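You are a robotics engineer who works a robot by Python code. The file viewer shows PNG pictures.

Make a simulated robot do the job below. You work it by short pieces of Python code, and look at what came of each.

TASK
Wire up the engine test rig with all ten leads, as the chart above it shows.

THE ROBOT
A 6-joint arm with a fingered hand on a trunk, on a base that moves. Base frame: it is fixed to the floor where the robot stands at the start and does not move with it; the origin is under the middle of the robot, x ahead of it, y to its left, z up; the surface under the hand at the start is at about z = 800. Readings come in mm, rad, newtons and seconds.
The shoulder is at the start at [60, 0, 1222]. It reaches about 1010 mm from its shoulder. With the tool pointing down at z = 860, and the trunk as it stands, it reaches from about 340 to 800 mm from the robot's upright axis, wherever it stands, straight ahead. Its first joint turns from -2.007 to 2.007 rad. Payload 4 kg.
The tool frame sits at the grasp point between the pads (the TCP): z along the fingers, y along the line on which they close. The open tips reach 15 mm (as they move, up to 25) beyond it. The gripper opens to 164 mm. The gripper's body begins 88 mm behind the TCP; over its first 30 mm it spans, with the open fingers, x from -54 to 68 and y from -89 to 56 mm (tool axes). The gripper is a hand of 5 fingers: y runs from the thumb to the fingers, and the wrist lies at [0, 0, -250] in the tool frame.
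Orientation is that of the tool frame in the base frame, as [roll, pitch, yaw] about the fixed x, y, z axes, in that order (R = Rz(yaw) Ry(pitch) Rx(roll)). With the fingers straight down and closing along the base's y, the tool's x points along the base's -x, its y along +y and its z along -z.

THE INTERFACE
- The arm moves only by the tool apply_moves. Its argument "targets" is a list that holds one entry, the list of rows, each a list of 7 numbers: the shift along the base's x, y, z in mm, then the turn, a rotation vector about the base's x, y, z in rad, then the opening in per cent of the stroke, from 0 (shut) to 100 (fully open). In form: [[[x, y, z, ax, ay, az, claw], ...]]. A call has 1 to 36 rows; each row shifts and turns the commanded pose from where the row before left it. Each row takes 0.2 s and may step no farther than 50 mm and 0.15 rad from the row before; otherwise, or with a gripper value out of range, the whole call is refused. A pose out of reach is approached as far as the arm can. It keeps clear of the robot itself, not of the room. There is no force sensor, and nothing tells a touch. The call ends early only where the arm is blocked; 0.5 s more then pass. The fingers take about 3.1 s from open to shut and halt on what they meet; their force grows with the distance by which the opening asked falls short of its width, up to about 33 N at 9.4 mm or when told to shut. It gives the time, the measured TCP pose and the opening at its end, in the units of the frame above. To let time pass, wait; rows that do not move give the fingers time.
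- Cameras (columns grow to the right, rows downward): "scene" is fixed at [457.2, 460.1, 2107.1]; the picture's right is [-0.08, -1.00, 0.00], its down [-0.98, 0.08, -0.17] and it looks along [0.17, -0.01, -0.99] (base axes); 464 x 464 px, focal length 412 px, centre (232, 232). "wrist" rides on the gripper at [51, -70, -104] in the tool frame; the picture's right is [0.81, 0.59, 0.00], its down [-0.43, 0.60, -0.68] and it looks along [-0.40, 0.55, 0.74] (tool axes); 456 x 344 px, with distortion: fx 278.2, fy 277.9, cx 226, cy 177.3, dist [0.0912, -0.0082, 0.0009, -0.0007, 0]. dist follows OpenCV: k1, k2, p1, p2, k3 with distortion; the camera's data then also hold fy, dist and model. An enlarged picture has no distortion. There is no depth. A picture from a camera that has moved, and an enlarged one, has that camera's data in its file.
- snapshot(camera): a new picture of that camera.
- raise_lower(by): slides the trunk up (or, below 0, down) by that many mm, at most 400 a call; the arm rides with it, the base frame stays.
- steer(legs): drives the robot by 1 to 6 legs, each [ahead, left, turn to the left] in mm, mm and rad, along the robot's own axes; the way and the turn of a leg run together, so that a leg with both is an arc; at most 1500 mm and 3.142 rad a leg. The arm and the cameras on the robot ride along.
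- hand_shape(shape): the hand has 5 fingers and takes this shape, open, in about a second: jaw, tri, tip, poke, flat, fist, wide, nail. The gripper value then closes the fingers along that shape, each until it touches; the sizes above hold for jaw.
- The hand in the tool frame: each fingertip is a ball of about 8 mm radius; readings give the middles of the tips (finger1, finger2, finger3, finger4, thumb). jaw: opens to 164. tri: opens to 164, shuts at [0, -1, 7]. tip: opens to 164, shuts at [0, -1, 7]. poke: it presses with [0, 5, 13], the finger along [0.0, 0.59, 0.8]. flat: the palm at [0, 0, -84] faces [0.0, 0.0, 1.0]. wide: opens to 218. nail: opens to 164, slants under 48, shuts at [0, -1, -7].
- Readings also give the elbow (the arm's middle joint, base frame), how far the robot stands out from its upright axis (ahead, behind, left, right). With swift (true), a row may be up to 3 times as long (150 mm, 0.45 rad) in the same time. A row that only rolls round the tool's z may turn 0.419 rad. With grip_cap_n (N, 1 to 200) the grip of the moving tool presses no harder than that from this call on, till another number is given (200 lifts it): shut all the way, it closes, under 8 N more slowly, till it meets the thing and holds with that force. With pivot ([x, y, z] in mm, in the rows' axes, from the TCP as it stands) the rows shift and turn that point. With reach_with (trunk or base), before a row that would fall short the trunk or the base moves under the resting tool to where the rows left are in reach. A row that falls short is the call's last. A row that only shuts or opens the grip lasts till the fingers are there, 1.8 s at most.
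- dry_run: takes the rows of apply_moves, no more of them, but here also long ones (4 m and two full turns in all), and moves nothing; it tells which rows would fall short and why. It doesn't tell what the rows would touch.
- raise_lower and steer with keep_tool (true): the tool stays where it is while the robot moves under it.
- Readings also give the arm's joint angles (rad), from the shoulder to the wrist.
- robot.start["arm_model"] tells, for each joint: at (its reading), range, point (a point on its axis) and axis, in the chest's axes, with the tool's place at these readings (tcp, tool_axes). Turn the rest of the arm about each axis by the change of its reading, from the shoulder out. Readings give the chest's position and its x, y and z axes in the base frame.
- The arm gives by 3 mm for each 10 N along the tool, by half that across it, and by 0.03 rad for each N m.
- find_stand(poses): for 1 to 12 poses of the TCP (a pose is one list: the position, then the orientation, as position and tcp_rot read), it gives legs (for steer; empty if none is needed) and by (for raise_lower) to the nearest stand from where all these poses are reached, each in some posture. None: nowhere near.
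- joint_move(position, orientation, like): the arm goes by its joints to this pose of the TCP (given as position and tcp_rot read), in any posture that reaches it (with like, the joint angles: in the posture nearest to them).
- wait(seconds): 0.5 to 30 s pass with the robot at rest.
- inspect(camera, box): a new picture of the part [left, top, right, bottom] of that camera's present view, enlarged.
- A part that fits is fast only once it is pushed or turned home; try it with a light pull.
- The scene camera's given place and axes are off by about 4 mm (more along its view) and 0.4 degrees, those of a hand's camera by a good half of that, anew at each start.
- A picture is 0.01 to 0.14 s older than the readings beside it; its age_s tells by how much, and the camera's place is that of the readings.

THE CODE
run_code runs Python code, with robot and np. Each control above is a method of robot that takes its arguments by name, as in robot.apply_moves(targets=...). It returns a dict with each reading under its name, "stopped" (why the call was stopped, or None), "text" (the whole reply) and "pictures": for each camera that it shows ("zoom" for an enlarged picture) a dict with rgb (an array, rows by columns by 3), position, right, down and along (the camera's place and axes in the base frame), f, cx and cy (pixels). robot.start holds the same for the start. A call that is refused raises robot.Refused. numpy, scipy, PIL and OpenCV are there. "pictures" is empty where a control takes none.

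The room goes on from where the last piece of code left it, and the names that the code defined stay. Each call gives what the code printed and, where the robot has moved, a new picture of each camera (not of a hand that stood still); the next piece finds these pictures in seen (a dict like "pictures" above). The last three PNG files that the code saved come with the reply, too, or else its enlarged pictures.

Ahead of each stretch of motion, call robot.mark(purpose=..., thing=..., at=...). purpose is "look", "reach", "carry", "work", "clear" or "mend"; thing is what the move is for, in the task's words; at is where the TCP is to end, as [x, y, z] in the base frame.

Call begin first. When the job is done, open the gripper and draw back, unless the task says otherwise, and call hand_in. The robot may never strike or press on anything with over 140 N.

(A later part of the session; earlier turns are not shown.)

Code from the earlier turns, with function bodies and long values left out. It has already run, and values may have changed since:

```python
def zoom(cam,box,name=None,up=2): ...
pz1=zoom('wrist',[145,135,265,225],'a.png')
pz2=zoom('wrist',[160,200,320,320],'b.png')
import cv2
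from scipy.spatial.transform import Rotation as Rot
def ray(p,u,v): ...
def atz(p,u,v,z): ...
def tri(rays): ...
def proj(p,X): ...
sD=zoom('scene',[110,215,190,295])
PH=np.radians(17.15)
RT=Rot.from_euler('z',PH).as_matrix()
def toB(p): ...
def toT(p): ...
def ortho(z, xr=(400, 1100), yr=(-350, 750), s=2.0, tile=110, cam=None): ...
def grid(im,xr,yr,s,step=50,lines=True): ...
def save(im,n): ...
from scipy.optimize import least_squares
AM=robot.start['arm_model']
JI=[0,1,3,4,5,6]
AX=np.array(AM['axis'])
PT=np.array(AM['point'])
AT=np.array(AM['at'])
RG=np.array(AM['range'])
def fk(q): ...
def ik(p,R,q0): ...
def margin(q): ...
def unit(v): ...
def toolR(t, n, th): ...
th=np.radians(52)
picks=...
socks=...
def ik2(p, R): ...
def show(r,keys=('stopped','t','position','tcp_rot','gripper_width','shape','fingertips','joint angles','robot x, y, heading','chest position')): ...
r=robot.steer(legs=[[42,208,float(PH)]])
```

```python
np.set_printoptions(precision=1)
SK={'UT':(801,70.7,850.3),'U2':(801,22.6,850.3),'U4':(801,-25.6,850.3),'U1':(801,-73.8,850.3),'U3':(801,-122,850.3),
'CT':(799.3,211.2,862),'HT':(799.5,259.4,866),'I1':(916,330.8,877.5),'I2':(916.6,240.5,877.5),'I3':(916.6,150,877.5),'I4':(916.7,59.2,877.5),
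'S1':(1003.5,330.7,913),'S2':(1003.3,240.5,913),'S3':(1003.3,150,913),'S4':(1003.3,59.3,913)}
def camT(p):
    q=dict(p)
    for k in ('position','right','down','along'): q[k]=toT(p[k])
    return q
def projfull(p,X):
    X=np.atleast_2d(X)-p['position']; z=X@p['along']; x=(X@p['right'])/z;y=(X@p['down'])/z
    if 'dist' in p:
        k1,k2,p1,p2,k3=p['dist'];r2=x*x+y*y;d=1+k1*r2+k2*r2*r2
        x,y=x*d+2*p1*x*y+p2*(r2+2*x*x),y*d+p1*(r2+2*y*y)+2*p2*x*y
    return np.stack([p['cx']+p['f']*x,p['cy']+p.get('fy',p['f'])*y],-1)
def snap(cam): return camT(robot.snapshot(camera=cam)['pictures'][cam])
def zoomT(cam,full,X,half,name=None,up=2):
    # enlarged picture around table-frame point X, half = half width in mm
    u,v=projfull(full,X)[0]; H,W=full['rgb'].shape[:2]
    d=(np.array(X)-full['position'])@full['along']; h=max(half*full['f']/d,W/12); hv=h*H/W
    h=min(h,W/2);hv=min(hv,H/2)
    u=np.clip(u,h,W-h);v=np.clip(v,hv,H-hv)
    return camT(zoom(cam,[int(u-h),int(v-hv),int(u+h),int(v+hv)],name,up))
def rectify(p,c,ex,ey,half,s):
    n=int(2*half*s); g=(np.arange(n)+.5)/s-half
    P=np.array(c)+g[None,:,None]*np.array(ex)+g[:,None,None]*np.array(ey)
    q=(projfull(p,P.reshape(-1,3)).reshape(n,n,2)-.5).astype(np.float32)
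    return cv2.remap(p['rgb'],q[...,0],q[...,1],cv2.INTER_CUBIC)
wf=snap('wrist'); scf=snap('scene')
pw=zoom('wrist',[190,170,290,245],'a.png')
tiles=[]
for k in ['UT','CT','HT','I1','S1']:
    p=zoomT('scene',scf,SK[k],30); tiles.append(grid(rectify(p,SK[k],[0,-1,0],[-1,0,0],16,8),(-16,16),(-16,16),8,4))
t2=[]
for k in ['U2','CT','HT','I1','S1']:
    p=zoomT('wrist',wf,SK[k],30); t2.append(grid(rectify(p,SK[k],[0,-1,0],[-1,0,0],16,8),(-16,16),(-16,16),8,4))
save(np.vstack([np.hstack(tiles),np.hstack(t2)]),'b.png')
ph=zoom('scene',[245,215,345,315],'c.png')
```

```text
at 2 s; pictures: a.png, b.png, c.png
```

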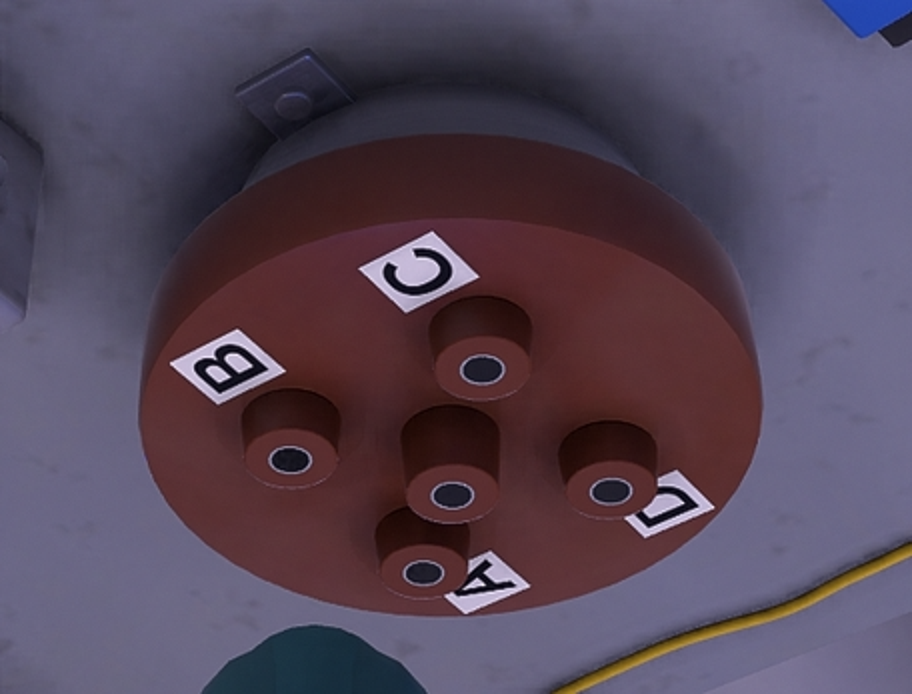

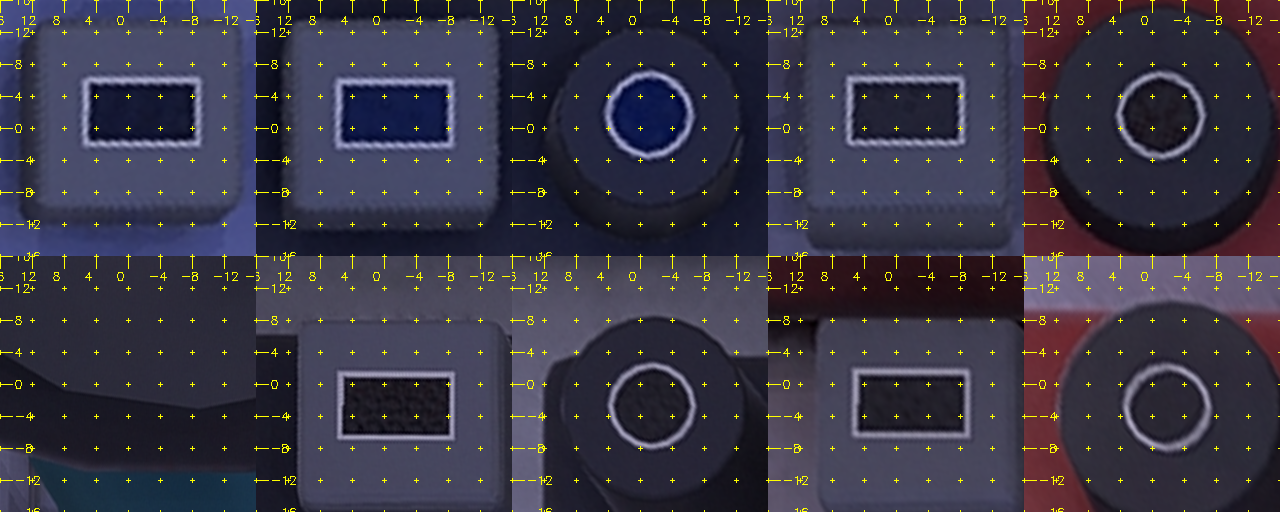

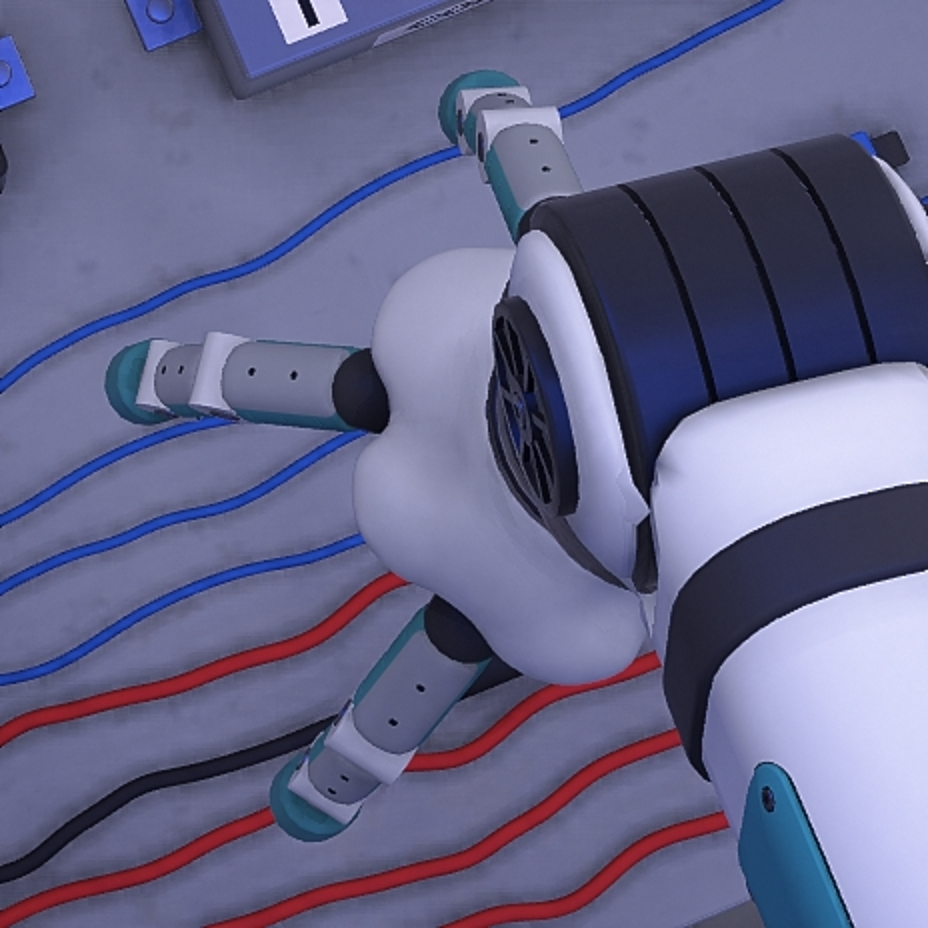

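```python
pd=dict(zip('ABCDM',[(298,340),(505,259),(580,462),(372,543),(434,398)]));pw2=dict(zip('ABCDM',[(423,573),(289,459),(482,369),(611,491),(452,495)]))
for k in 'ABCDM':
    x,e=tri([ray(sD,pd[k][0]/2,pd[k][1]/2),ray(pw,pw2[k][0]/2,pw2[k][1]/2)]); SK['T'+k]=tuple(toT(x)); print(k,toT(x),e)
SK={k:np.array(v,float) for k,v in SK.items()}
def isround(k): return k[0] in 'ST' or k=='HT'
def rimtemplate(rnd,s):
    n=int(20*s); g=(np.arange(n)+.5)/s-10; X,Y=np.meshgrid(g,g)
    d=np.hypot(X,Y)-5.15 if rnd else np.maximum(abs(X)-7.05,abs(Y)-4.05)
    t=np.exp(-.5*(d/.35)**2)-0.35*np.exp(-.5*(d/1.0)**2)
    return t.astype(np.float32)
def findrim(p,k,c=None,search=8,s=10):
    c=SK[k] if c is None else c
    im=rectify(p,c,[0,-1,0],[-1,0,0],10+search,s).astype(np.float32).min(2)
    im=im-cv2.GaussianBlur(im,(0,0),1.2*s); im=np.clip(im,-10,60)
    m=cv2.matchTemplate(im,rimtemplate(isround(k),s),cv2.TM_CCOEFF_NORMED)
    i,j=np.unravel_index(m.argmax(),m.shape); sc=m[i,j]
    if min(i,j)==0 or max(i,j)>=m.shape[0]-1: return None,0
    di=.5*(m[i-1,j]-m[i+1,j])/(m[i-1,j]-2*sc+m[i+1,j]);dj=.5*(m[i,j-1]-m[i,j+1])/(m[i,j-1]-2*sc+m[i,j+1])
    return c+np.array([-((i+di)/s-search),-((j+dj)/s-search),0]),float(sc)
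def camR(p):
    R=np.stack([p['right'],p['down'],p['along']],1);U,_,V=np.linalg.svd(R);return U@V
VIEWS=[]  # dict(cam, pos, R, obs{k:(x,y)})
def addview(cam,full,getzoom,keys=None,thr=0.55,search=8,pred=None):
    v=dict(cam=cam,pos=np.array(full['position']),R=camR(full),obs={});out={}
    H,W=full['rgb'].shape[:2]
    for k in keys or SK:
        c=SK[k] if pred is None else pred(SK[k])
        if (c-full['position'])@full['along']<30: continue
        u,w=projfull(full,c)[0]
        if not(4<u<W-4 and 4<w<H-4): continue
        p=getzoom(c)
        if p is None: continue
        x,sc=findrim(p,k,c,search)
        if sc>thr:
            d=v['R'].T@(x-v['pos']); v['obs'][k]=d[:2]/d[2]; out[k]=(np.round(x-SK[k],1)[:2].tolist(),round(sc,2))
    VIEWS.append(v); return out
print(addview('scene',scf,lambda c:zoomT('scene',scf,c,25)))
print(addview('wrist',wf,lambda c:zoomT('wrist',wf,c,25)))
w0=camT(robot.start['pictures']['wrist']);z1=camT(pz1);z2=camT(pz2)
def gz(c):
    for z in (z1,z2):
        u,v=projfull(z,c)[0]
        if 15<u<440 and 12<v<335: return z
print(addview('wrist',w0,gz))
_=zoomT('scene',scf,SK['TM'],60,'a.png',1)
```

```text
A [841.4 510.2 875.8] [1.3, 1.3]
B [841.5 453.  875.2] [1.3, 1.3]
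C [784.  453.2 875.7] [1.4, 1.4]
D [784.1 510.2 876.1] [1.5, 1.5]
M [812.7 481.7 881.9] [1.3, 1.3]
{'UT': ([2.0, -1.7], 0.94), 'U2': ([1.9, -1.9], 0.94), 'U4': ([1.9, -2.1], 0.94), 'U1': ([1.9, -2.2], 0.95), 'U3': ([1.9, -2.3], 0.95), 'CT': ([1.8, -1.3], 0.95), 'HT': ([1.6, -1.2], 0.9), 'I1': ([2.1, -1.2], 0.94), 'I2': ([1.5, -1.6], 0.95), 'I3': ([1.4, -1.7], 0.94), 'I4': ([1.3, -1.6], 0.95), 'S1': ([1.6, -1.1], 0.92), 'S2': ([1.7, -1.6], 0.92), 'S3': ([1.7, -1.9], 0.91), 'S4': ([1.6, -1.9], 0.91), 'TA': ([0.9, -0.7], 0.89), 'TB': ([1.0, -0.6], 0.89), 'TC': ([1.2, -0.7], 0.9), 'TD': ([1.0, -0.7], 0.9), 'TM': ([1.1, -0.7], 0.89)}
{'UT': ([-3.3, -1.5], 0.88), 'CT': ([-2.7, -1.5], 0.89), 'HT': ([-2.7, -1.5], 0.84), 'I1': ([-2.4, -1.9], 0.94), 'I2': ([-3.3, -2.0], 0.92), 'S1': ([-2.9, -1.9], 0.88), 'TA': ([-1.3, 0.6], 0.87), 'TB': ([-1.2, 1.1], 0.9), 'TC': ([-1.2, 0.8], 0.89), 'TD': ([-1.3, 0.6], 0.82), 'TM': ([-1.3, 0.7], 0.88)}
{'UT': ([-2.1, 1.3], 0.91), 'U2': ([-2.3, 1.2], 0.93), 'U4': ([-2.6, 1.2], 0.92), 'U1': ([-2.8, 1.3], 0.92), 'U3': ([-3.0, 1.5], 0.92), 'CT': ([-1.5, 1.8], 0.72), 'HT': ([-1.3, 1.9], 0.64), 'I2': ([-2.1, 1.5], 0.56), 'I4': ([-3.3, 1.7], 0.69), 'S4': ([-3.2, 1.6], 0.65)}
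at 2 s; pictures: a.png
```

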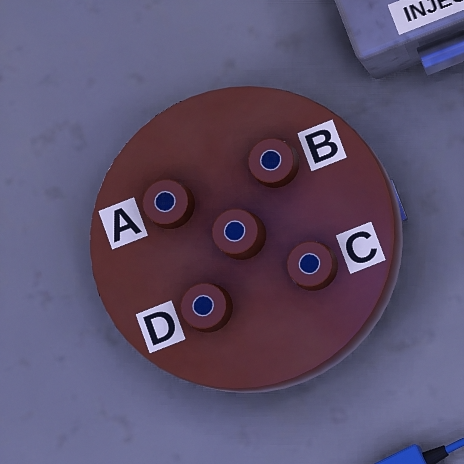

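```python
robot.mark(purpose='reach',thing='first blue lead',at=[524,301,930])
r=robot.raise_lower(by=-240); show(r)
r=robot.hand_shape(shape='tip'); show(r); last=r
wf=snap('wrist')
print(addview('wrist',wf,lambda c:zoomT('wrist',wf,c,25)))
ph=zoom('scene',[225,205,345,325],'c.png')
```

```text
stopped None
t 5.5
position [522.3, 300.0, 930.8]
tcp_rot [-3.138, -0.001, -2.854]
gripper_width 164.1
shape jaw
fingertips [[86.1, -28.3, 7.7], [53.4, 73.8, 7.0], [-53.2, 73.2, 6.9], [-84.7, -28.6, 7.2], [-0.3, -90.1, 7.4]]
joint angles [0.134, 0.119, 0.0, 1.922, -0.002, 1.101, -1.705]
robot x, y, heading [11.5, 212.4, 0.29]
chest position [11.8, 214.1, 986.1]
stopped None
t 6.4
position [522.2, 300.0, 930.4]
tcp_rot [-3.138, -0.001, -2.854]
gripper_width 164.1
shape tip
fingertips [[110.2, -36.0, -7.2], [53.4, 73.8, 7.0], [-53.2, 73.2, 6.9], [-110.1, -36.1, -7.7], [-0.3, -90.1, 7.4]]
joint angles [0.134, 0.12, 0.0, 1.923, -0.002, 1.1, -1.705]
robot x, y, heading [11.5, 212.4, 0.29]
chest position [11.7, 214.1, 986.1]
{'CT': ([0.2, 0.8], 0.78), 'HT': ([0.3, 1.3], 0.88)}
at 6 s; pictures: scene, wrist, c.png
```

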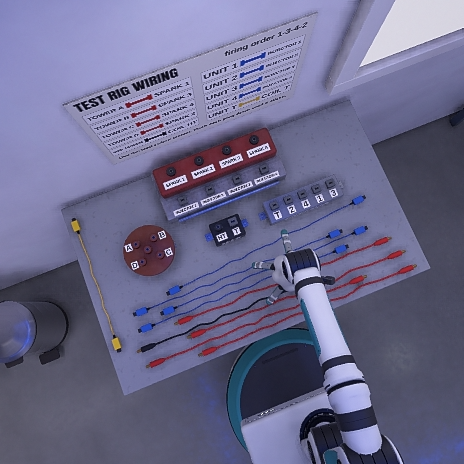

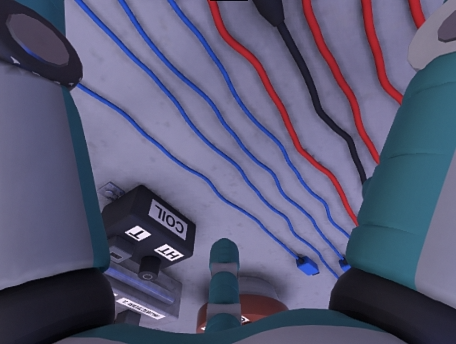

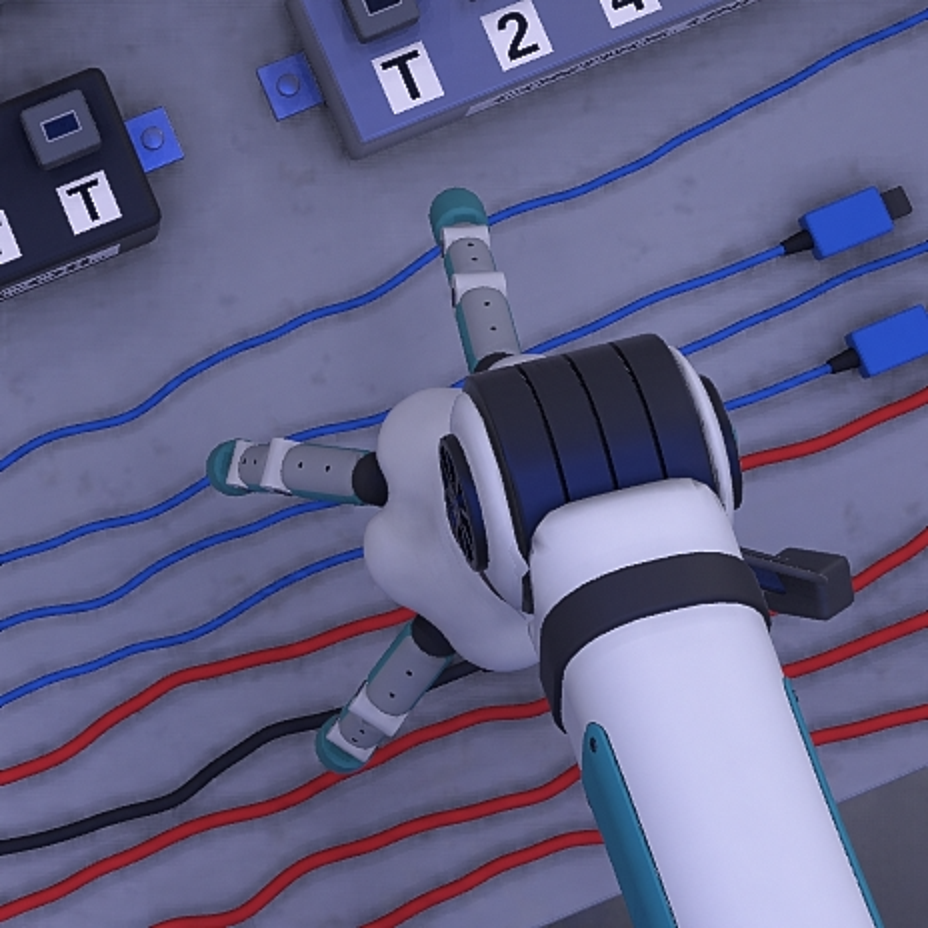

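```python
SK0={k:v.copy() for k,v in SK.items()}
KEYS=list(SK)
CAL=dict(scene=np.zeros(6),wrist=np.zeros(6))
def applycal(pos,R,c): return pos+R@c[:3],R@Rot.from_rotvec(c[3:]).as_matrix()
def skmodel(m):
    # m: yaw, then group params
    S={};c,s=np.cos(m[0]),np.sin(m[0])
    def P(o,dx,dy,dz=0): return np.array([o[0]+c*dx-s*dy,o[1]+s*dx+c*dy,o[2]+dz])
    for i,k in enumerate(['UT','U2','U4','U1','U3']): S[k]=P(m[1:4],0,-m[4]*i)
    S['CT']=m[5:8];S['HT']=P(m[5:8],0,m[8],m[9])
    for i in range(4): S['I%d'%(i+1)]=P(m[10:13],0,-m[13]*i);S['S%d'%(i+1)]=P(m[10:13],m[14],-m[13]*i,m[15])
    S['TM']=m[16:19]
    for k,a,b in (('TA',1,1),('TB',1,-1),('TC',-1,-1),('TD',-1,1)): S[k]=P(m[16:19],a*m[19],b*m[19],m[20])
    return S
M0=np.r_[0,SK['UT'],48,SK['CT'],48,4,SK['I1'],90,87,35,SK['TM'],28.5,-6]
def ba(verbose=True):
    global SK,M0
    nv=len(VIEWS)
    def f(x):
        S=skmodel(x[:21]);cs=x[21:27];cw=x[27:33];res=[cs[:3]/[4,4,7],cs[3:]/.006,cw[:3]/2.5,cw[3:]/.004]
        for i,v in enumerate(VIEWS):
            e=x[33+6*i:39+6*i]
            pos,R=applycal(v['pos'],v['R'],cs if v['cam']=='scene' else cw)
            if v['cam']=='wrist':
                pos=pos+e[:3];R=Rot.from_rotvec(e[3:]).as_matrix()@R
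            res+=[e[:3]/0.6,e[3:]/.002]
            for k,o in v['obs'].items():
                d=R.T@(S[k]-pos);res.append((d[:2]/d[2]-o)*d[2]/0.12)
        return np.concatenate(res)
    s=least_squares(f,np.r_[M0,CAL['scene'],CAL['wrist'],np.zeros(6*nv)],loss='soft_l1',x_scale='jac')
    M0=s.x[:21];SK=skmodel(M0);CAL['scene']=s.x[21:27];CAL['wrist']=s.x[27:33]
    if verbose:
        print('cost',round(s.cost,1),'n',len(s.fun),'yaw',round(np.degrees(M0[0]),2),M0[1:])
        for c in CAL: print(c,CAL[c][:3],np.degrees(CAL[c][3:]).round(2).tolist())
        for i,v in enumerate(VIEWS[-8:]):
            e=s.x[33:].reshape(-1,6)[-8:][i];print(len(v['obs']),e[:3],(e[3:]*1000))
ba()
def cal(p,cam):
    pos,R=applycal(np.array(p['position']),camR(p),CAL[cam]);q=dict(p);q.update(position=pos,right=R[:,0],down=R[:,1],along=R[:,2]);return q
def pose(r): return toT(r['position']),RT.T@Rot.from_euler('xyz',r['tcp_rot']).as_matrix()
for rr,ww in ((robot.start,w0),(last,wf)):
    p,R=pose(rr);print(R.T@(ww['position']-p),(R.T@camR(ww)).round(4).tolist())
```

```text
cost 3.7 n 122 yaw 0.04 [798.3  69.8 853.9  47.8 796.2 209.4 865.9  47.9   4.  911.7 328.  881.9  89.7  85.8  35.9 808.  477.4 888.1  28.2  -6. ]
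scene [1.5 0.4 7.9] [-0.13, 0.04, -0.08]
wrist [-0.5  0.5 -0.5] [-0.06, -0.06, -0.26]
20 [ 0. -0.  0.] [ 0. -0.  0.]
11 [ 0.2  0.3 -0.1] [0.3 0.4 1.4]
10 [-0.2 -0.   0.3] [-0.5 -1.3 -0.2]
2 [ 0.  -0.3 -0.1] [-0.5  0.1 -0.6]
[  50.9  -69.8 -102.4] [[0.8103, -0.4319, -0.3959], [0.586, 0.5963, 0.5487], [-0.0009, -0.6767, 0.7363]]
[  49.7  -70.7 -104.2] [[0.8099, -0.4324, -0.3963], [0.5865, 0.594, 0.5506], [-0.0027, -0.6784, 0.7347]]
at 6 s; pictures: none, as the robot has not moved
```

```python
from scipy.spatial.transform import Slerp
CAMP=np.array([50.6,-70.2,-103.5])
CAMR=camR(dict(right=np.array([0.8101,0.5862,-0.0018]),down=np.array([-0.4322,0.5951,-0.6775]),along=np.array([-0.3961,0.5497,0.7355])))
def toolfromcam(w):
    R=camR(w)@CAMR.T; return np.array(w['position'])-R@CAMP,R
ST=dict(zip(('p','R'),toolfromcam(wf)));ST['g']=100.
LOG=[]
def rowsto(poses):
    rows=[];p,R=ST['p'],ST['R']
    for (p2,R2,g) in poses:
        rows.append([*toB(p2-p),*toB(Rot.from_matrix(R2@R.T).as_rotvec()),float(np.clip(g,0,100))]);p,R=p2,R2
    return [[float(x) for x in r] for r in rows]
def run(poses,**kw):
    global last
    for i in range(0,len(poses),36):
        ps=poses[i:i+36]
        r=robot.apply_moves(targets=[rowsto(ps)],**kw); last=r
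        ST['p'],ST['R'],ST['g']=np.array(ps[-1][0],float),ps[-1][1],ps[-1][2]
        if r['stopped']:
            print('STOPPED',r['stopped'],r['text'][:600]); ST['p'],ST['R']=pose(r); break
    p,R=pose(r); e=p-ST['p']; er=Rot.from_matrix(R@ST['R'].T).as_rotvec()*1000
    LOG.append((ST['p'].copy(),ST['R'].copy(),p,R,camT(r['pictures']['wrist']) if 'wrist' in r['pictures'] else None))
    print('t',r['t'],'err',e,'rot mrad',er,'w',r['gripper_width'],'q',r['joint angles'])
    return r
def path(wps,off=np.zeros(3),step=40,astep=0.12,start=None,gstep=None):
    # wps: list of (point, R, g); 'point' is the place of tool-frame point off. Corners are rounded, ends eased.
    s=start or (ST['p'],ST['R'],ST['g'])
    P=[s[0]+s[1]@off]+[np.array(w[0],float) for w in wps];Rs=[s[1]]+[w[1] for w in wps];G=[s[2]]+[w[2] for w in wps]
    L=[0]
    for i in range(1,len(P)):
        a=np.linalg.norm(Rot.from_matrix(Rs[i]@Rs[i-1].T).as_rotvec())
        d=max(np.linalg.norm(P[i]-P[i-1]),np.linalg.norm((P[i]-Rs[i]@off)-(P[i-1]-Rs[i-1]@off)))
        st=wps[i-1][3] if len(wps[i-1])>3 else step
        L.append(L[-1]+max(d/st,a/astep,abs(G[i]-G[i-1])/gstep if gstep else 0,1e-3))
    T=L[-1];n=int(np.ceil(T+1)) if T>2 else int(np.ceil(T))
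    w=np.ones(n)
    if T>2: w[0]=w[-1]=.5
    ts=np.cumsum(w)/w.sum()*T; ts[-1]=T
    sl=Slerp(L,Rot.from_matrix(Rs));P=np.array(P);out=[]
    for t in ts:
        h=min(0.7,t,T-t); tt=np.linspace(t-h,t+h,9)
        pt=np.array([np.interp(tt,L,P[:,j]).mean() for j in range(3)]);R=sl(min(t,T)).as_matrix()
        out.append((pt-R@off,R,float(np.interp(t,L,G))))
    return out
def dry(poses):
    r=robot.dry_run(targets=[rowsto(poses[:36])]);return r['text']
def mark(purpose,thing,p): robot.mark(purpose=purpose,thing=thing,at=[round(float(x),1) for x in toB(p)])
def padoff(r): return np.array([0,r*np.sin(np.radians(54)),7.0])
def g_of_r(r): return (2*r-16)/164*100
TH=np.radians(52)
R=toolR([0,-1,0],[0,0,1],TH)
ps=path([([648,-72,865],R,g_of_r(38))],off=padoff(38))
print(len(ps),dry(ps))
mark('reach','right plug of a blue lead',ps[-1][0])
r=run(ps); show(r,('fingertips',))
```

```text
9 every row is in reach
fingertips at the last pose, as now bent (base frame): [[543.0, 62.0, 927.0], [581.0, 131.0, 832.0], [682.0, 162.0, 832.0], [753.0, 127.0, 927.0], [661.0, 51.0, 960.0]]
t 9.4 err [ 0.2 -0.2 -1.2] rot mrad [ 5.   2.  -1.7] w 58.0 q [0.159, 0.457, 0.0, 1.829, -1.112, 1.04, -1.04]
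fingertips [[111.2, -36.4, -8.6], [22.3, 30.8, 7.6], [-23.7, 30.8, 7.1], [-111.4, -36.4, -8.7], [-0.4, -37.2, 6.9]]
at 9 s; pictures: scene, wrist
```

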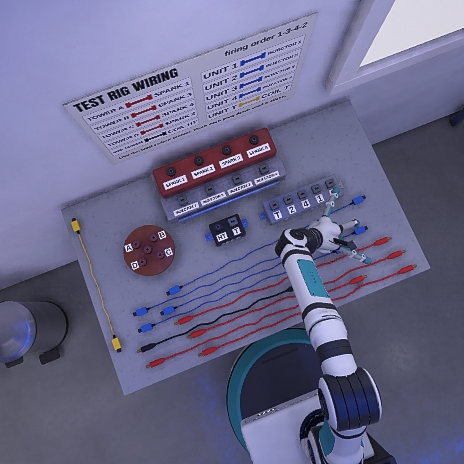

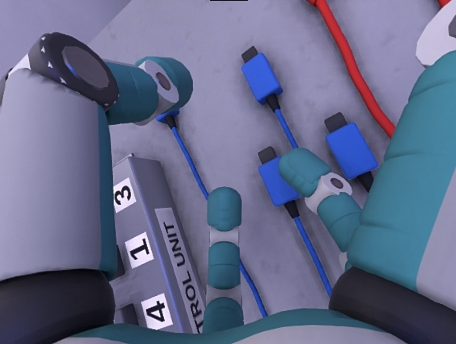

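```python
wf=snap('wrist');scf=snap('scene')
ph=zoom('scene',[290,165,390,265],'a.png')
pw=zoom('wrist',[170,100,390,266],'b.png')
pw2=zoom('wrist',[0,0,456,344],'c.png')
p,R=toolfromcam(wf);print(p-ST['p'],Rot.from_matrix(R@ST['R'].T).as_rotvec()*1000)
```

```text
[-0.8 -0.  -2.2] [ 2.3 -0.4 -4. ]
at 9 s; pictures: a.png, b.png, c.png
```

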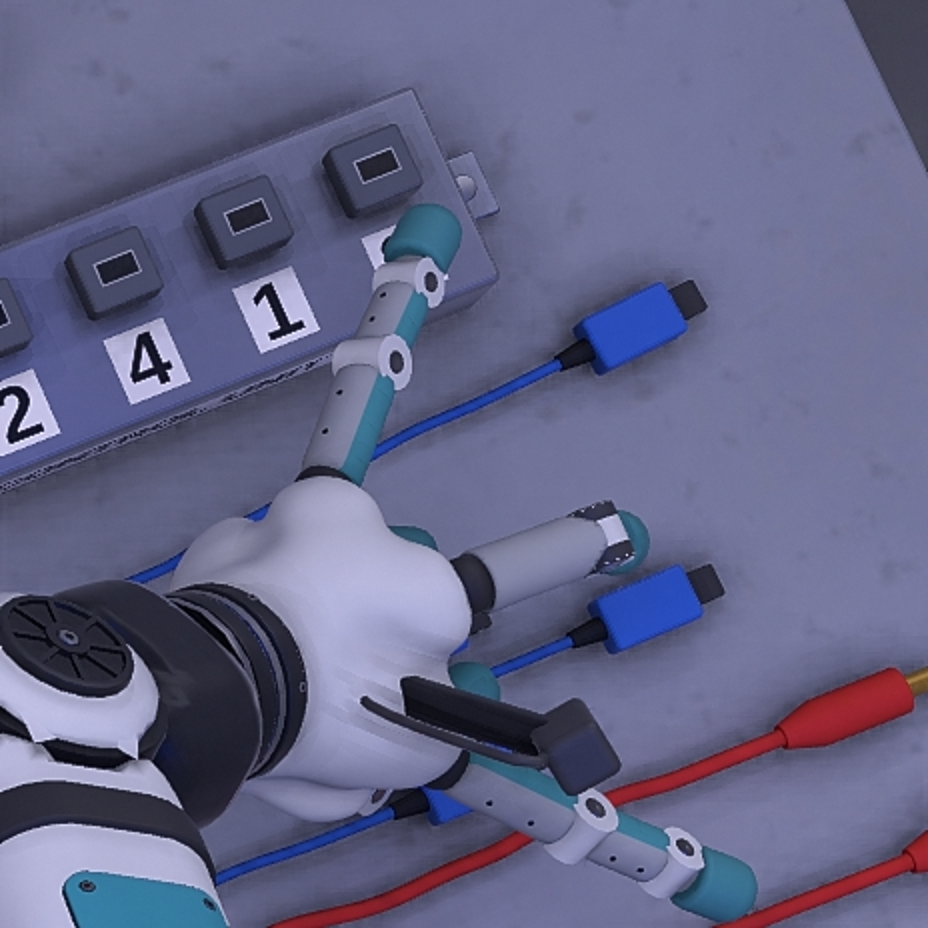

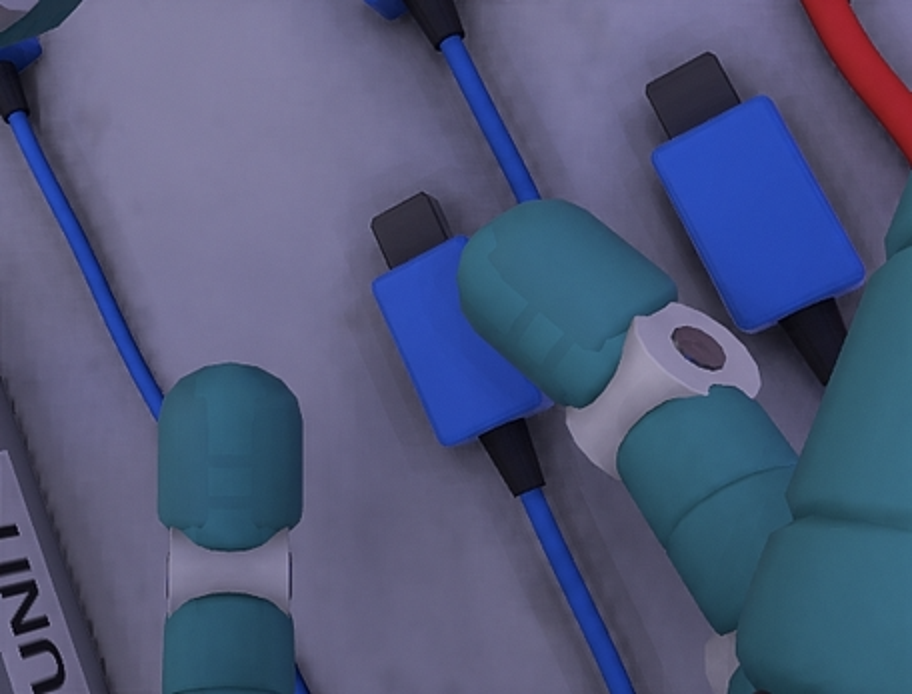

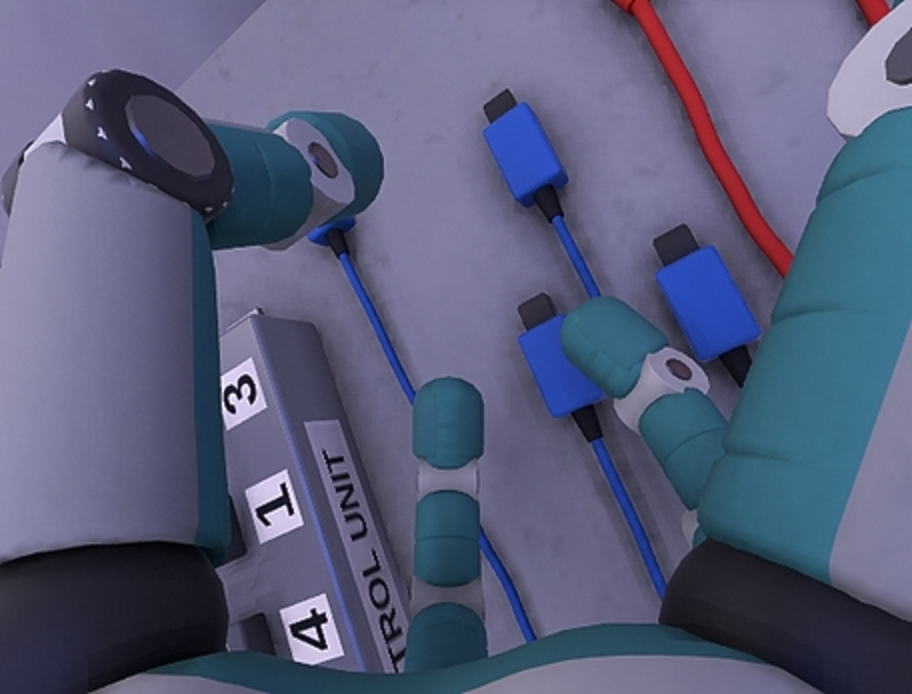

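```python
def intool(p,full,tp=None):
    # camera p (table frame, uncalibrated) -> calibrated camera in the tool frame
    R=CAMR@(camR(full).T@camR(p)); pos,R=applycal(CAMP,R,CAL['wrist'])
    q=dict(p);q.update(position=pos,right=R[:,0],down=R[:,1],along=R[:,2]);return q
def hitplane(p,u,v,n,d):
    o,dd=ray(p,u,v);return o+dd*(d-o@n)/(dd@n)
a=intool(camT(pw),wf);b=intool(camT(pw2),wf)
def fdir(deg): t=np.radians(deg);return np.array([np.cos(t),np.sin(t),0]),np.array([-np.sin(t),np.cos(t),0])
e,n=fdir(54)
for nm,(c,u,v,ang,off) in {'f2 dip':(a,698,347,54,-8.5),'th dip':(b,322,160,-90,9),'th pip':(b,170,135,-90,10)}.items():
    e,n=fdir(ang);x=hitplane(c,u/2,v/2,n,off);print(nm,round(x@e,1),round(x[2],1))
def up(p,k=2):
    q=dict(p);q['rgb']=cv2.resize(p['rgb'],None,fx=k,fy=k,interpolation=cv2.INTER_CUBIC)
    for n in ('f','cx','cy','fy'):
        if n in q:q[n]=q[n]*k
    return q
def poly(p,X,col=(255,255,0),closed=True):
    cv2.polylines(p['rgb'],[np.round((projfull(p,X)-.5)*16).astype(np.int32)],closed,col,1,cv2.LINE_AA,4)
def ball(p,c,r,col=(255,255,0)):
    d=unit(c-p['position']);e1=unit(np.cross(d,[0.3,0.2,1]));e2=np.cross(d,e1);t=np.linspace(0,2*np.pi,40)[:,None]
    poly(p,c+r*(np.cos(t)*e1+np.sin(t)*e2),col)
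A=up(a)
for t in last['fingertips']: ball(A,np.array(t),8)
save(A['rgb'],'a.png')
wc=cal(wf,'wrist');sc=cal(scf,'scene')
# B1 right plug corners in wrist zoom
zc=cal(camT(pw),'wrist')
for z in (810,812,814):
    c=[atz(zc,u/2,v/2,z) for u,v in ((652,153),(767,95),(868,279),(745,333))];print(z,np.array(c).tolist().__repr__()[:0],np.array(c).ravel())
zs=cal(camT(ph),'scene')
print(tri([ray(zs,566/2,364/2),ray(zc,17/2,115/2)]),tri([ray(zs,571/2,641/2),ray(zc,451/2,42/2)]))
```

```text
f2 dip 53.3 -5.1
th dip 50.0 -12.4
th pip 68.2 -40.6
810  [606.4 -93.6 810.  587.4 -93.5 810.  587.4 -60.9 810.  606.4 -60.9 810. ]
812  [606.3 -93.2 812.  587.5 -93.  812.  587.5 -60.8 812.  606.3 -60.7 812. ]
814  [606.2 -92.7 814.  587.6 -92.5 814.  587.6 -60.6 814.  606.2 -60.6 814. ]
(array([ 717.7, -167.6,  808.5]), [1.0, 1.0]) (array([ 628.3, -130.4,  805.8]), [0.1, 0.1])
at 9 s; pictures: a.png
```

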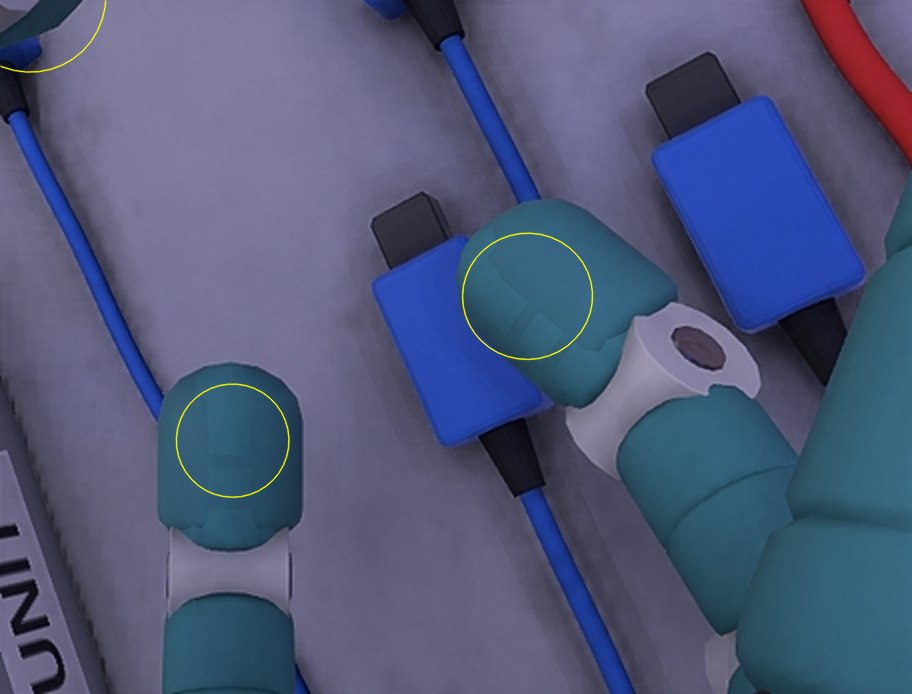

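```python
from scipy.spatial import ConvexHull
from scipy import ndimage as ndi
def rbox(x0,x1,hw,hh,r=1.5):
    # rounded box point cloud; plug frame: x toward tip (0 = body's front face), y width, z normal
    d=np.array([[a,b,c] for a in(-1,0,1) for b in(-1,0,1) for c in(-1,0,1) if (a,b,c)!=(0,0,0)],float);d/=np.linalg.norm(d,axis=1)[:,None]
    return np.array([np.array([x,y,z])+r*e for x in(x0+r,x1-r) for y in(-hw+r,hw-r) for z in(-hh+r,hh-r) for e in d])
def cyl(xs,rs,n=32):
    t=np.linspace(0,2*np.pi,n,endpoint=False)
    return np.concatenate([np.stack([np.full(n,x),r*np.cos(t),r*np.sin(t)],1) for x,r in zip(xs,rs)])
def hull2(p,X):
    uv=projfull(p,X);return uv[ConvexHull(uv).vertices]
def sdist(h,pts):
    e=np.roll(h,-1,0)-h;n=np.stack([e[:,1],-e[:,0]],1);n/=np.linalg.norm(n,axis=1)[:,None]+1e-9
    return (pts@n.T-(h*n).sum(1)).max(1)
def cmask(rgb,col):
    h=cv2.cvtColor(cv2.GaussianBlur(rgb,(0,0),0.7),cv2.COLOR_RGB2HSV).astype(int);H,S,V=h[...,0],h[...,1],h[...,2]
    if col=='blue': return (H>104)&(H<122)&(S>150)&(V>60)
    if col=='red': return ((H>168)|(H<4))&(S>150)&(V>50)
    if col=='yellow': return (H>14)&(H<32)&(S>120)&(V>60)
    if col=='teal': return (H>85)&(H<=104)&(S>70)
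    if col=='black': return V<58
def contour_pts(m,seed):
    lab,_=ndi.label(m);l=lab[int(seed[1]),int(seed[0])];assert l>0
    mm=(lab==l).astype(np.uint8);mm=cv2.resize(mm*255,None,fx=2,fy=2,interpolation=cv2.INTER_LINEAR)>127
    c=max(cv2.findContours(mm.astype(np.uint8),cv2.RETR_EXTERNAL,cv2.CHAIN_APPROX_NONE)[0],key=len)[:,0,:]
    return (c+.5)/2
tg=[(597,-78),(628,-159),(649,-80)]
data=[]
for i,(x,y) in enumerate(tg):
    for cam,full in (('wrist',wf),('scene',scf)):
        if cam=='scene' and i!=1: continue
        z=cal(zoomT(cam,full,[x,y,808],40),cam);m=cmask(z['rgb'],'blue')
        data.append((i,z,contour_pts(m,projfull(z,[x+(4 if i==2 else 0),y+(8 if i==2 else 0),812])[0])))
def model(x,i):
    B=rbox(-x[1],0,x[2]/2,x[3]/2);px,py,yaw=x[4+3*i:7+3*i]
    return B@Rot.from_euler('z',yaw).as_matrix().T+[px,py,x[0]+x[3]/2]
def f(x): return np.concatenate([sdist(hull2(z,model(x,i)),c[::3])*np.linalg.norm(z['position']-[*tg[i],806])/z['f'] for i,z,c in data])
s=least_squares(f,np.r_[800,32,20,12,np.ravel([[x,y-16,-np.pi/2] for x,y in tg])],loss='cauchy',f_scale=.2)
print(s.x.round(2).tolist())
ims=[]
for i,z,c in data:
    Z=dict(z);Z['rgb']=z['rgb'].copy();h=hull2(z,model(s.x,i));cv2.polylines(Z['rgb'],[np.round((h-.5)*16).astype(np.int32)],True,(255,255,0),1,cv2.LINE_AA,4);ims.append(Z['rgb'][:340,:450])
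save(np.vstack([np.hstack(ims[:2]),np.hstack(ims[2:])]),'a.png')
```

```text
[809.66, 32.76, 19.52, 4.7, 597.1, -93.5, -1.57, 628.78, -174.4, -1.55, 648.96, -95.86, -1.57]
at 9 s; pictures: a.png
```

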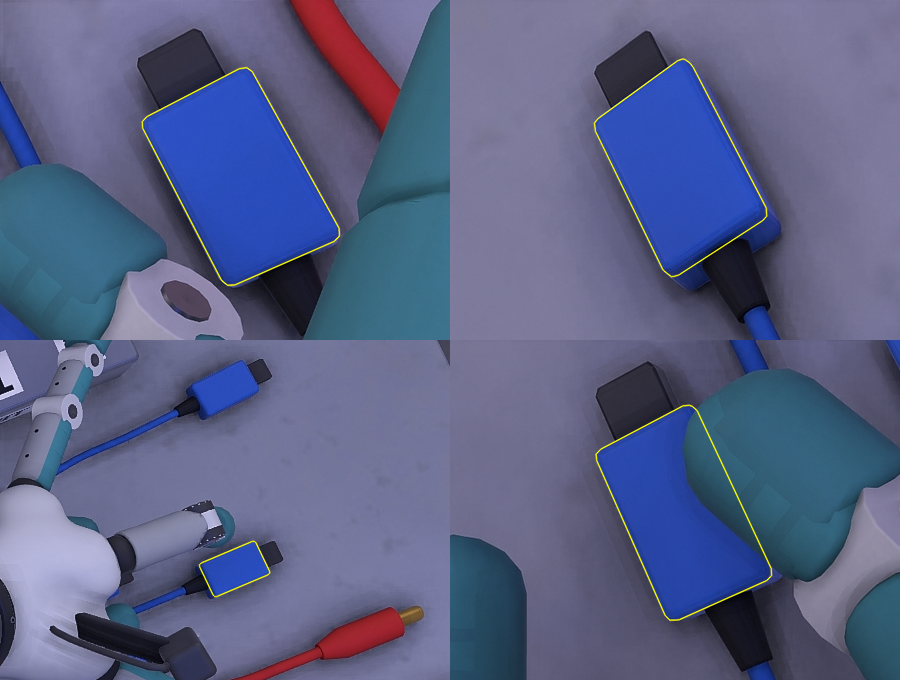

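```python
x0=s.x.copy();x0[0]=800;x0[3]=14.3
s=least_squares(f,x0,loss='cauchy',f_scale=.2)
print(s.x.round(2).tolist(),s.cost)
i,z,c=data[1];Z=up(z);h=hull2(Z,model(s.x,i));cv2.polylines(Z['rgb'],[np.round((h-.5)*16).astype(np.int32)],True,(255,255,0),1,cv2.LINE_AA,4)
px,py,yaw=s.x[7:10]
for X in (rbox(0,10,6,3,1),cyl([-32.5,-44.5],[4,2.7])):
    h=hull2(Z,X@Rot.from_euler('z',yaw).as_matrix().T+[px,py,s.x[0]+s.x[3]/2]);cv2.polylines(Z['rgb'],[np.round((h-.5)*16).astype(np.int32)],True,(255,255,0),1,cv2.LINE_AA,4)
save(Z['rgb'],'a.png')
```

```text
[800.29, 32.16, 19.45, 13.98, 597.09, -93.51, -1.57, 628.86, -174.42, -1.56, 649.01, -95.91, -1.57] 40.830824069289534
at 9 s; pictures: a.png
```

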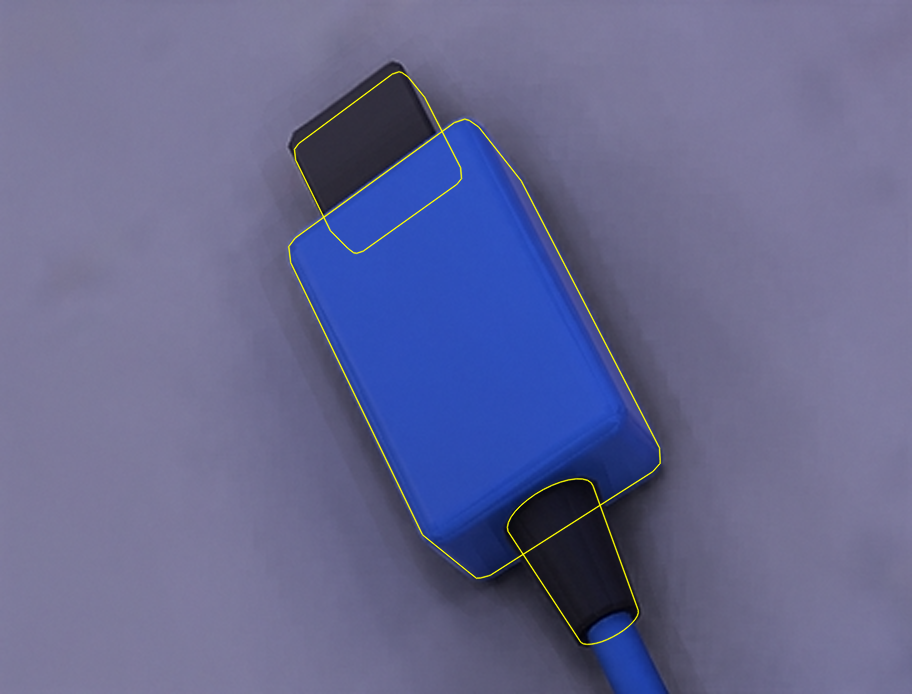

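```python
def sync(w=None):
    # declare the commanded pose to be the camera-measured pose (shifts are relative anyway)
    w=w or snap('wrist'); ST['p'],ST['R']=toolfromcam(w); return w
wf=sync()
TH=np.radians(48)
R=toolR([0,-1,0],[0,0,1],TH)
ps=path([([650,-73.5,825],R,g_of_r(38),25),([650,-73.5,809.5],R,g_of_r(38),8)],off=padoff(38))
mark('reach','right plug of a blue lead',ps[-1][0])
r=run(ps); show(r,('fingertips',))
wf=snap('wrist');p,R_=toolfromcam(wf);print(p-ST['p'],Rot.from_matrix(R_@ST['R'].T).as_rotvec()*1000)
print([p+R_@np.array(t) for t in r['fingertips']])
pw=zoom('wrist',[170,100,390,266],'b.png')
```

```text
t 10.8 err [ 0.1 -1.7  2. ] rot mrad [-3.8  3.   1.3] w 58.6 q [0.187, 0.536, 0.0, 1.827, -1.108, 0.953, -1.007]
fingertips [[113.0, -37.2, -11.6], [22.3, 30.8, 7.6], [-23.7, 30.8, 7.1], [-113.3, -37.2, -11.1], [-0.4, -37.2, 6.9]]
[ 0.1 -2.3  2.8] [-4.   1.6  2.1]
[array([ 537.2, -107.5,  875.5]), array([627.7, -76.3, 811.8]), array([673.7, -75.9, 812.1]), array([ 763.5, -107.4,  874.8]), array([ 650.6, -121.1,  863. ])]
at 11 s; pictures: scene, wrist, b.png
```

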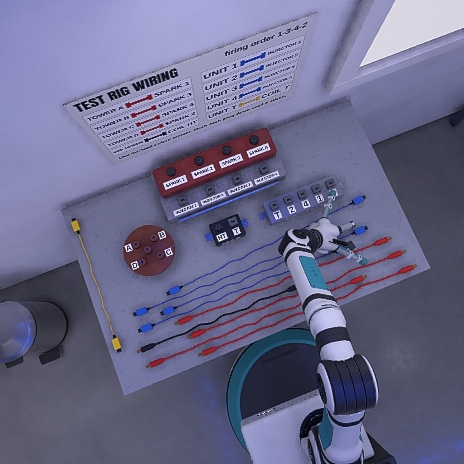

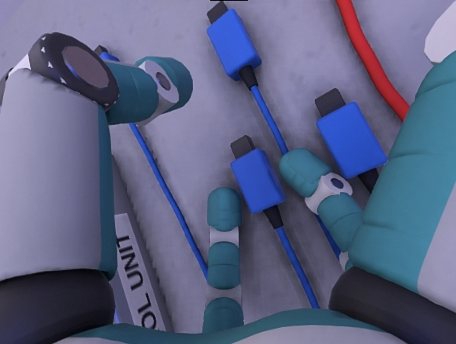

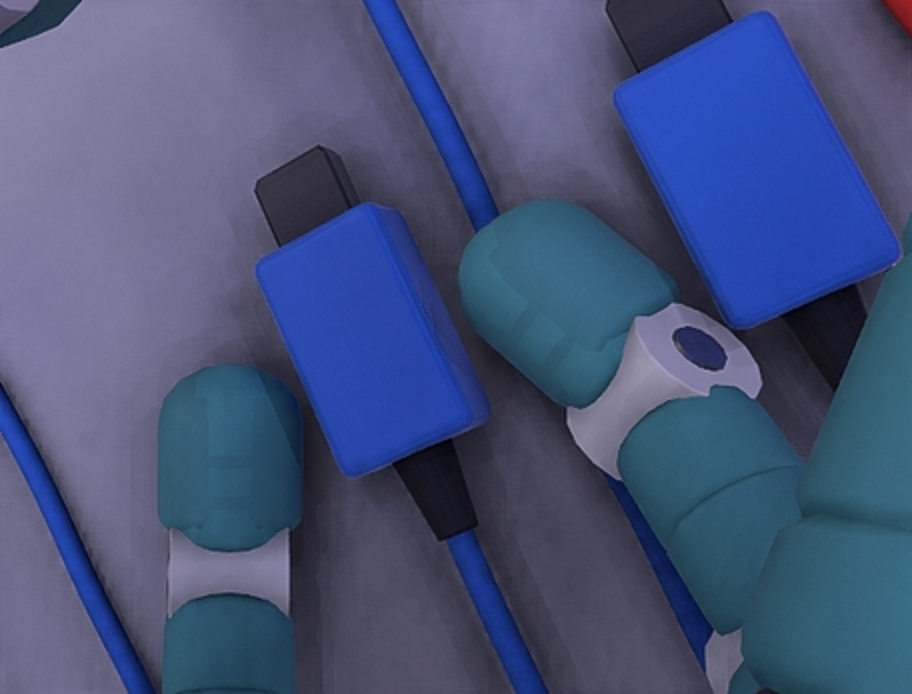

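```python
BODY=rbox(-32.16,0,19.45/2,7.0)
def fitflat(zs,col,seedpt,x0,B=BODY):
    cs=[(z,contour_pts(cmask(z['rgb'],col),projfull(z,seedpt)[0])) for z in zs]
    def M(x): return B@Rot.from_euler('z',x[3]).as_matrix().T+x[:3]
    def f(x): return np.concatenate([sdist(hull2(z,M(x)),c[::3])*np.linalg.norm(z['position']-seedpt)/z['f'] for z,c in cs])
    s=least_squares(f,x0,loss='cauchy',f_scale=1.);s=least_squares(f,s.x,loss='cauchy',f_scale=.15);return s.x
for (x,y),y0 in (((597,-78),-93.5),((649,-80),-95.9)):
    z=cal(zoomT('wrist',wf,[x,y,808],35),'wrist')
    print(fitflat([z],'blue',np.array([x,y,812.]),[x,y0,807,-np.pi/2]).round(2).tolist())
_=zoom('wrist',[250,100,370,190],'a.png',1)
```

```text
[598.18, -94.08, 809.68, -1.57]
[649.83, -96.61, 808.84, -1.57]
at 11 s; pictures: a.png
```

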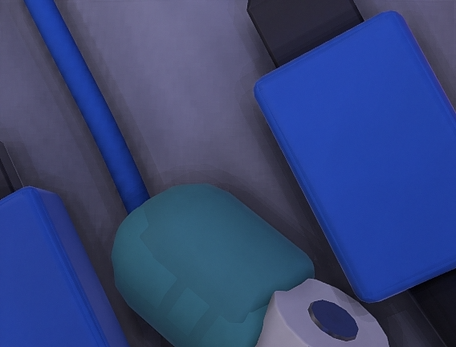

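```python
P0=ST['p']+ST['R']@padoff(38);R=ST['R']
ps=[]
for f,rr in ((.33,35.5),(.66,33),(1,30.6)):
    ps.append((P0+f*np.array([0,2,-1.5])-R@padoff(rr),R,g_of_r(rr)))
ps.append((ps[-1][0],R,0))
mark('reach','right plug of a blue lead',ps[-1][0])
r=run(ps); show(r,('fingertips',));print(r['text'])
pw=zoom('wrist',[170,100,390,266],'b.png')
```

```text
t 12.7 err [ 0.1 -0.6  2.3] rot mrad [-3.8  3.   3.3] w 15.4 q [0.173, 0.543, 0.0, 1.836, -1.112, 0.953, -0.984]
fingertips [[98.5, -32.0, -0.4], [14.7, 5.2, 2.7], [-14.9, 5.4, 2.7], [-93.4, -29.9, 3.3], [0.2, 2.1, -6.9]]
t: 12.7
position: [645.8, 111.9, 833.4]
tcp_rot: [-2.3, -0.003, -2.839]
gripper_width: 15.4
shape: tip
fingertips: [[98.5, -32.0, -0.4], [14.7, 5.2, 2.7], [-14.9, 5.4, 2.7], [-93.4, -29.9, 3.3], [0.2, 2.1, -6.9]]
joint angles: [0.173, 0.543, 0.0, 1.836, -1.112, 0.953, -0.984]
elbow: [284.8, 254.6, 1268.2]
joints allow a turn about the tool's z of: [4.014, -1.92]
trunk travel left (down, up): [-510.0, 480.0]
robot x, y, heading: [11.5, 212.4, 0.29]
stands out: [686.0, 344.0, 308.0, 319.0]
chest position: [12.8, 214.3, 985.1]
chest axes: [[0.9589, 0.2839, -0.0016], [-0.2839, 0.9589, -0.0004], [0.0014, 0.0009, 1.0]]
at 13 s; pictures: scene, wrist, b.png
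```

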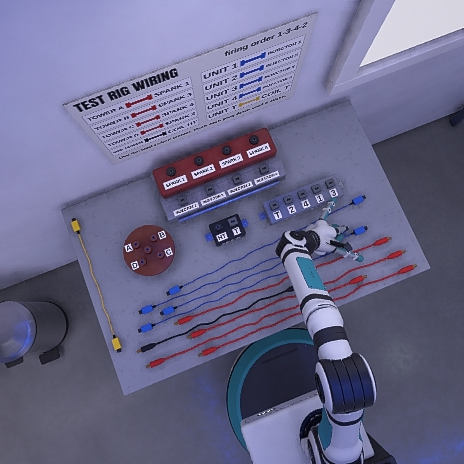

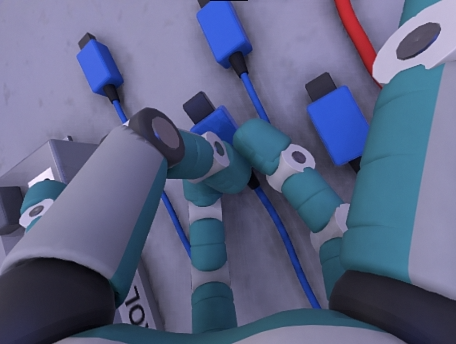

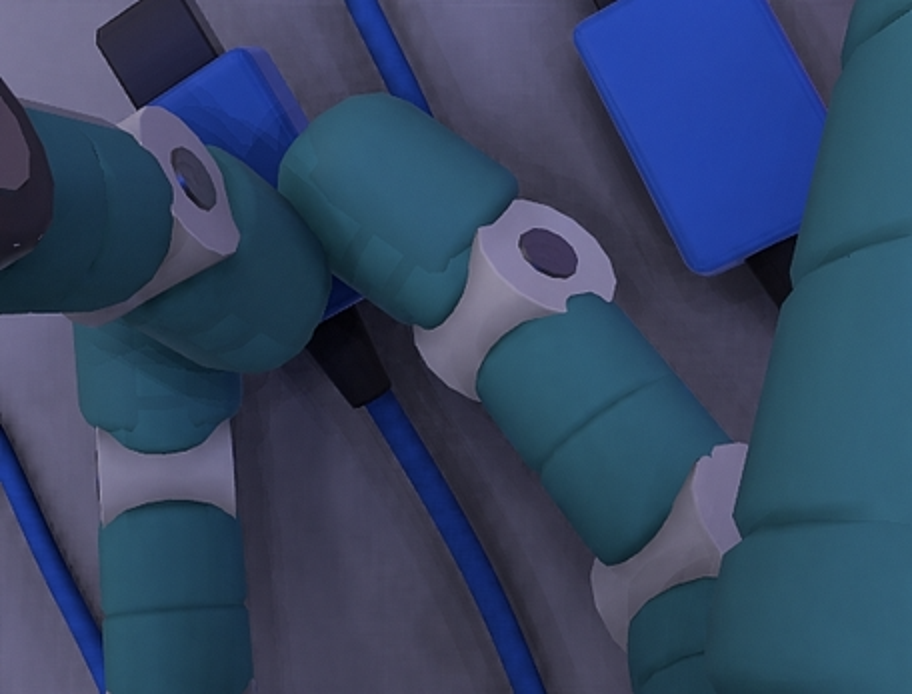

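```python
wf=snap('wrist');scf=snap('scene')
pw=zoom('wrist',[160,80,310,193],'a.png')
ph=zoom('scene',[300,190,380,270],'b.png')
a=intool(camT(pw),wf)
A=up(a)
for t in last['fingertips']: ball(A,np.array(t),8)
save(A['rgb'],'a.png')
```

```text
at 13 s; pictures: b.png, a.png
```

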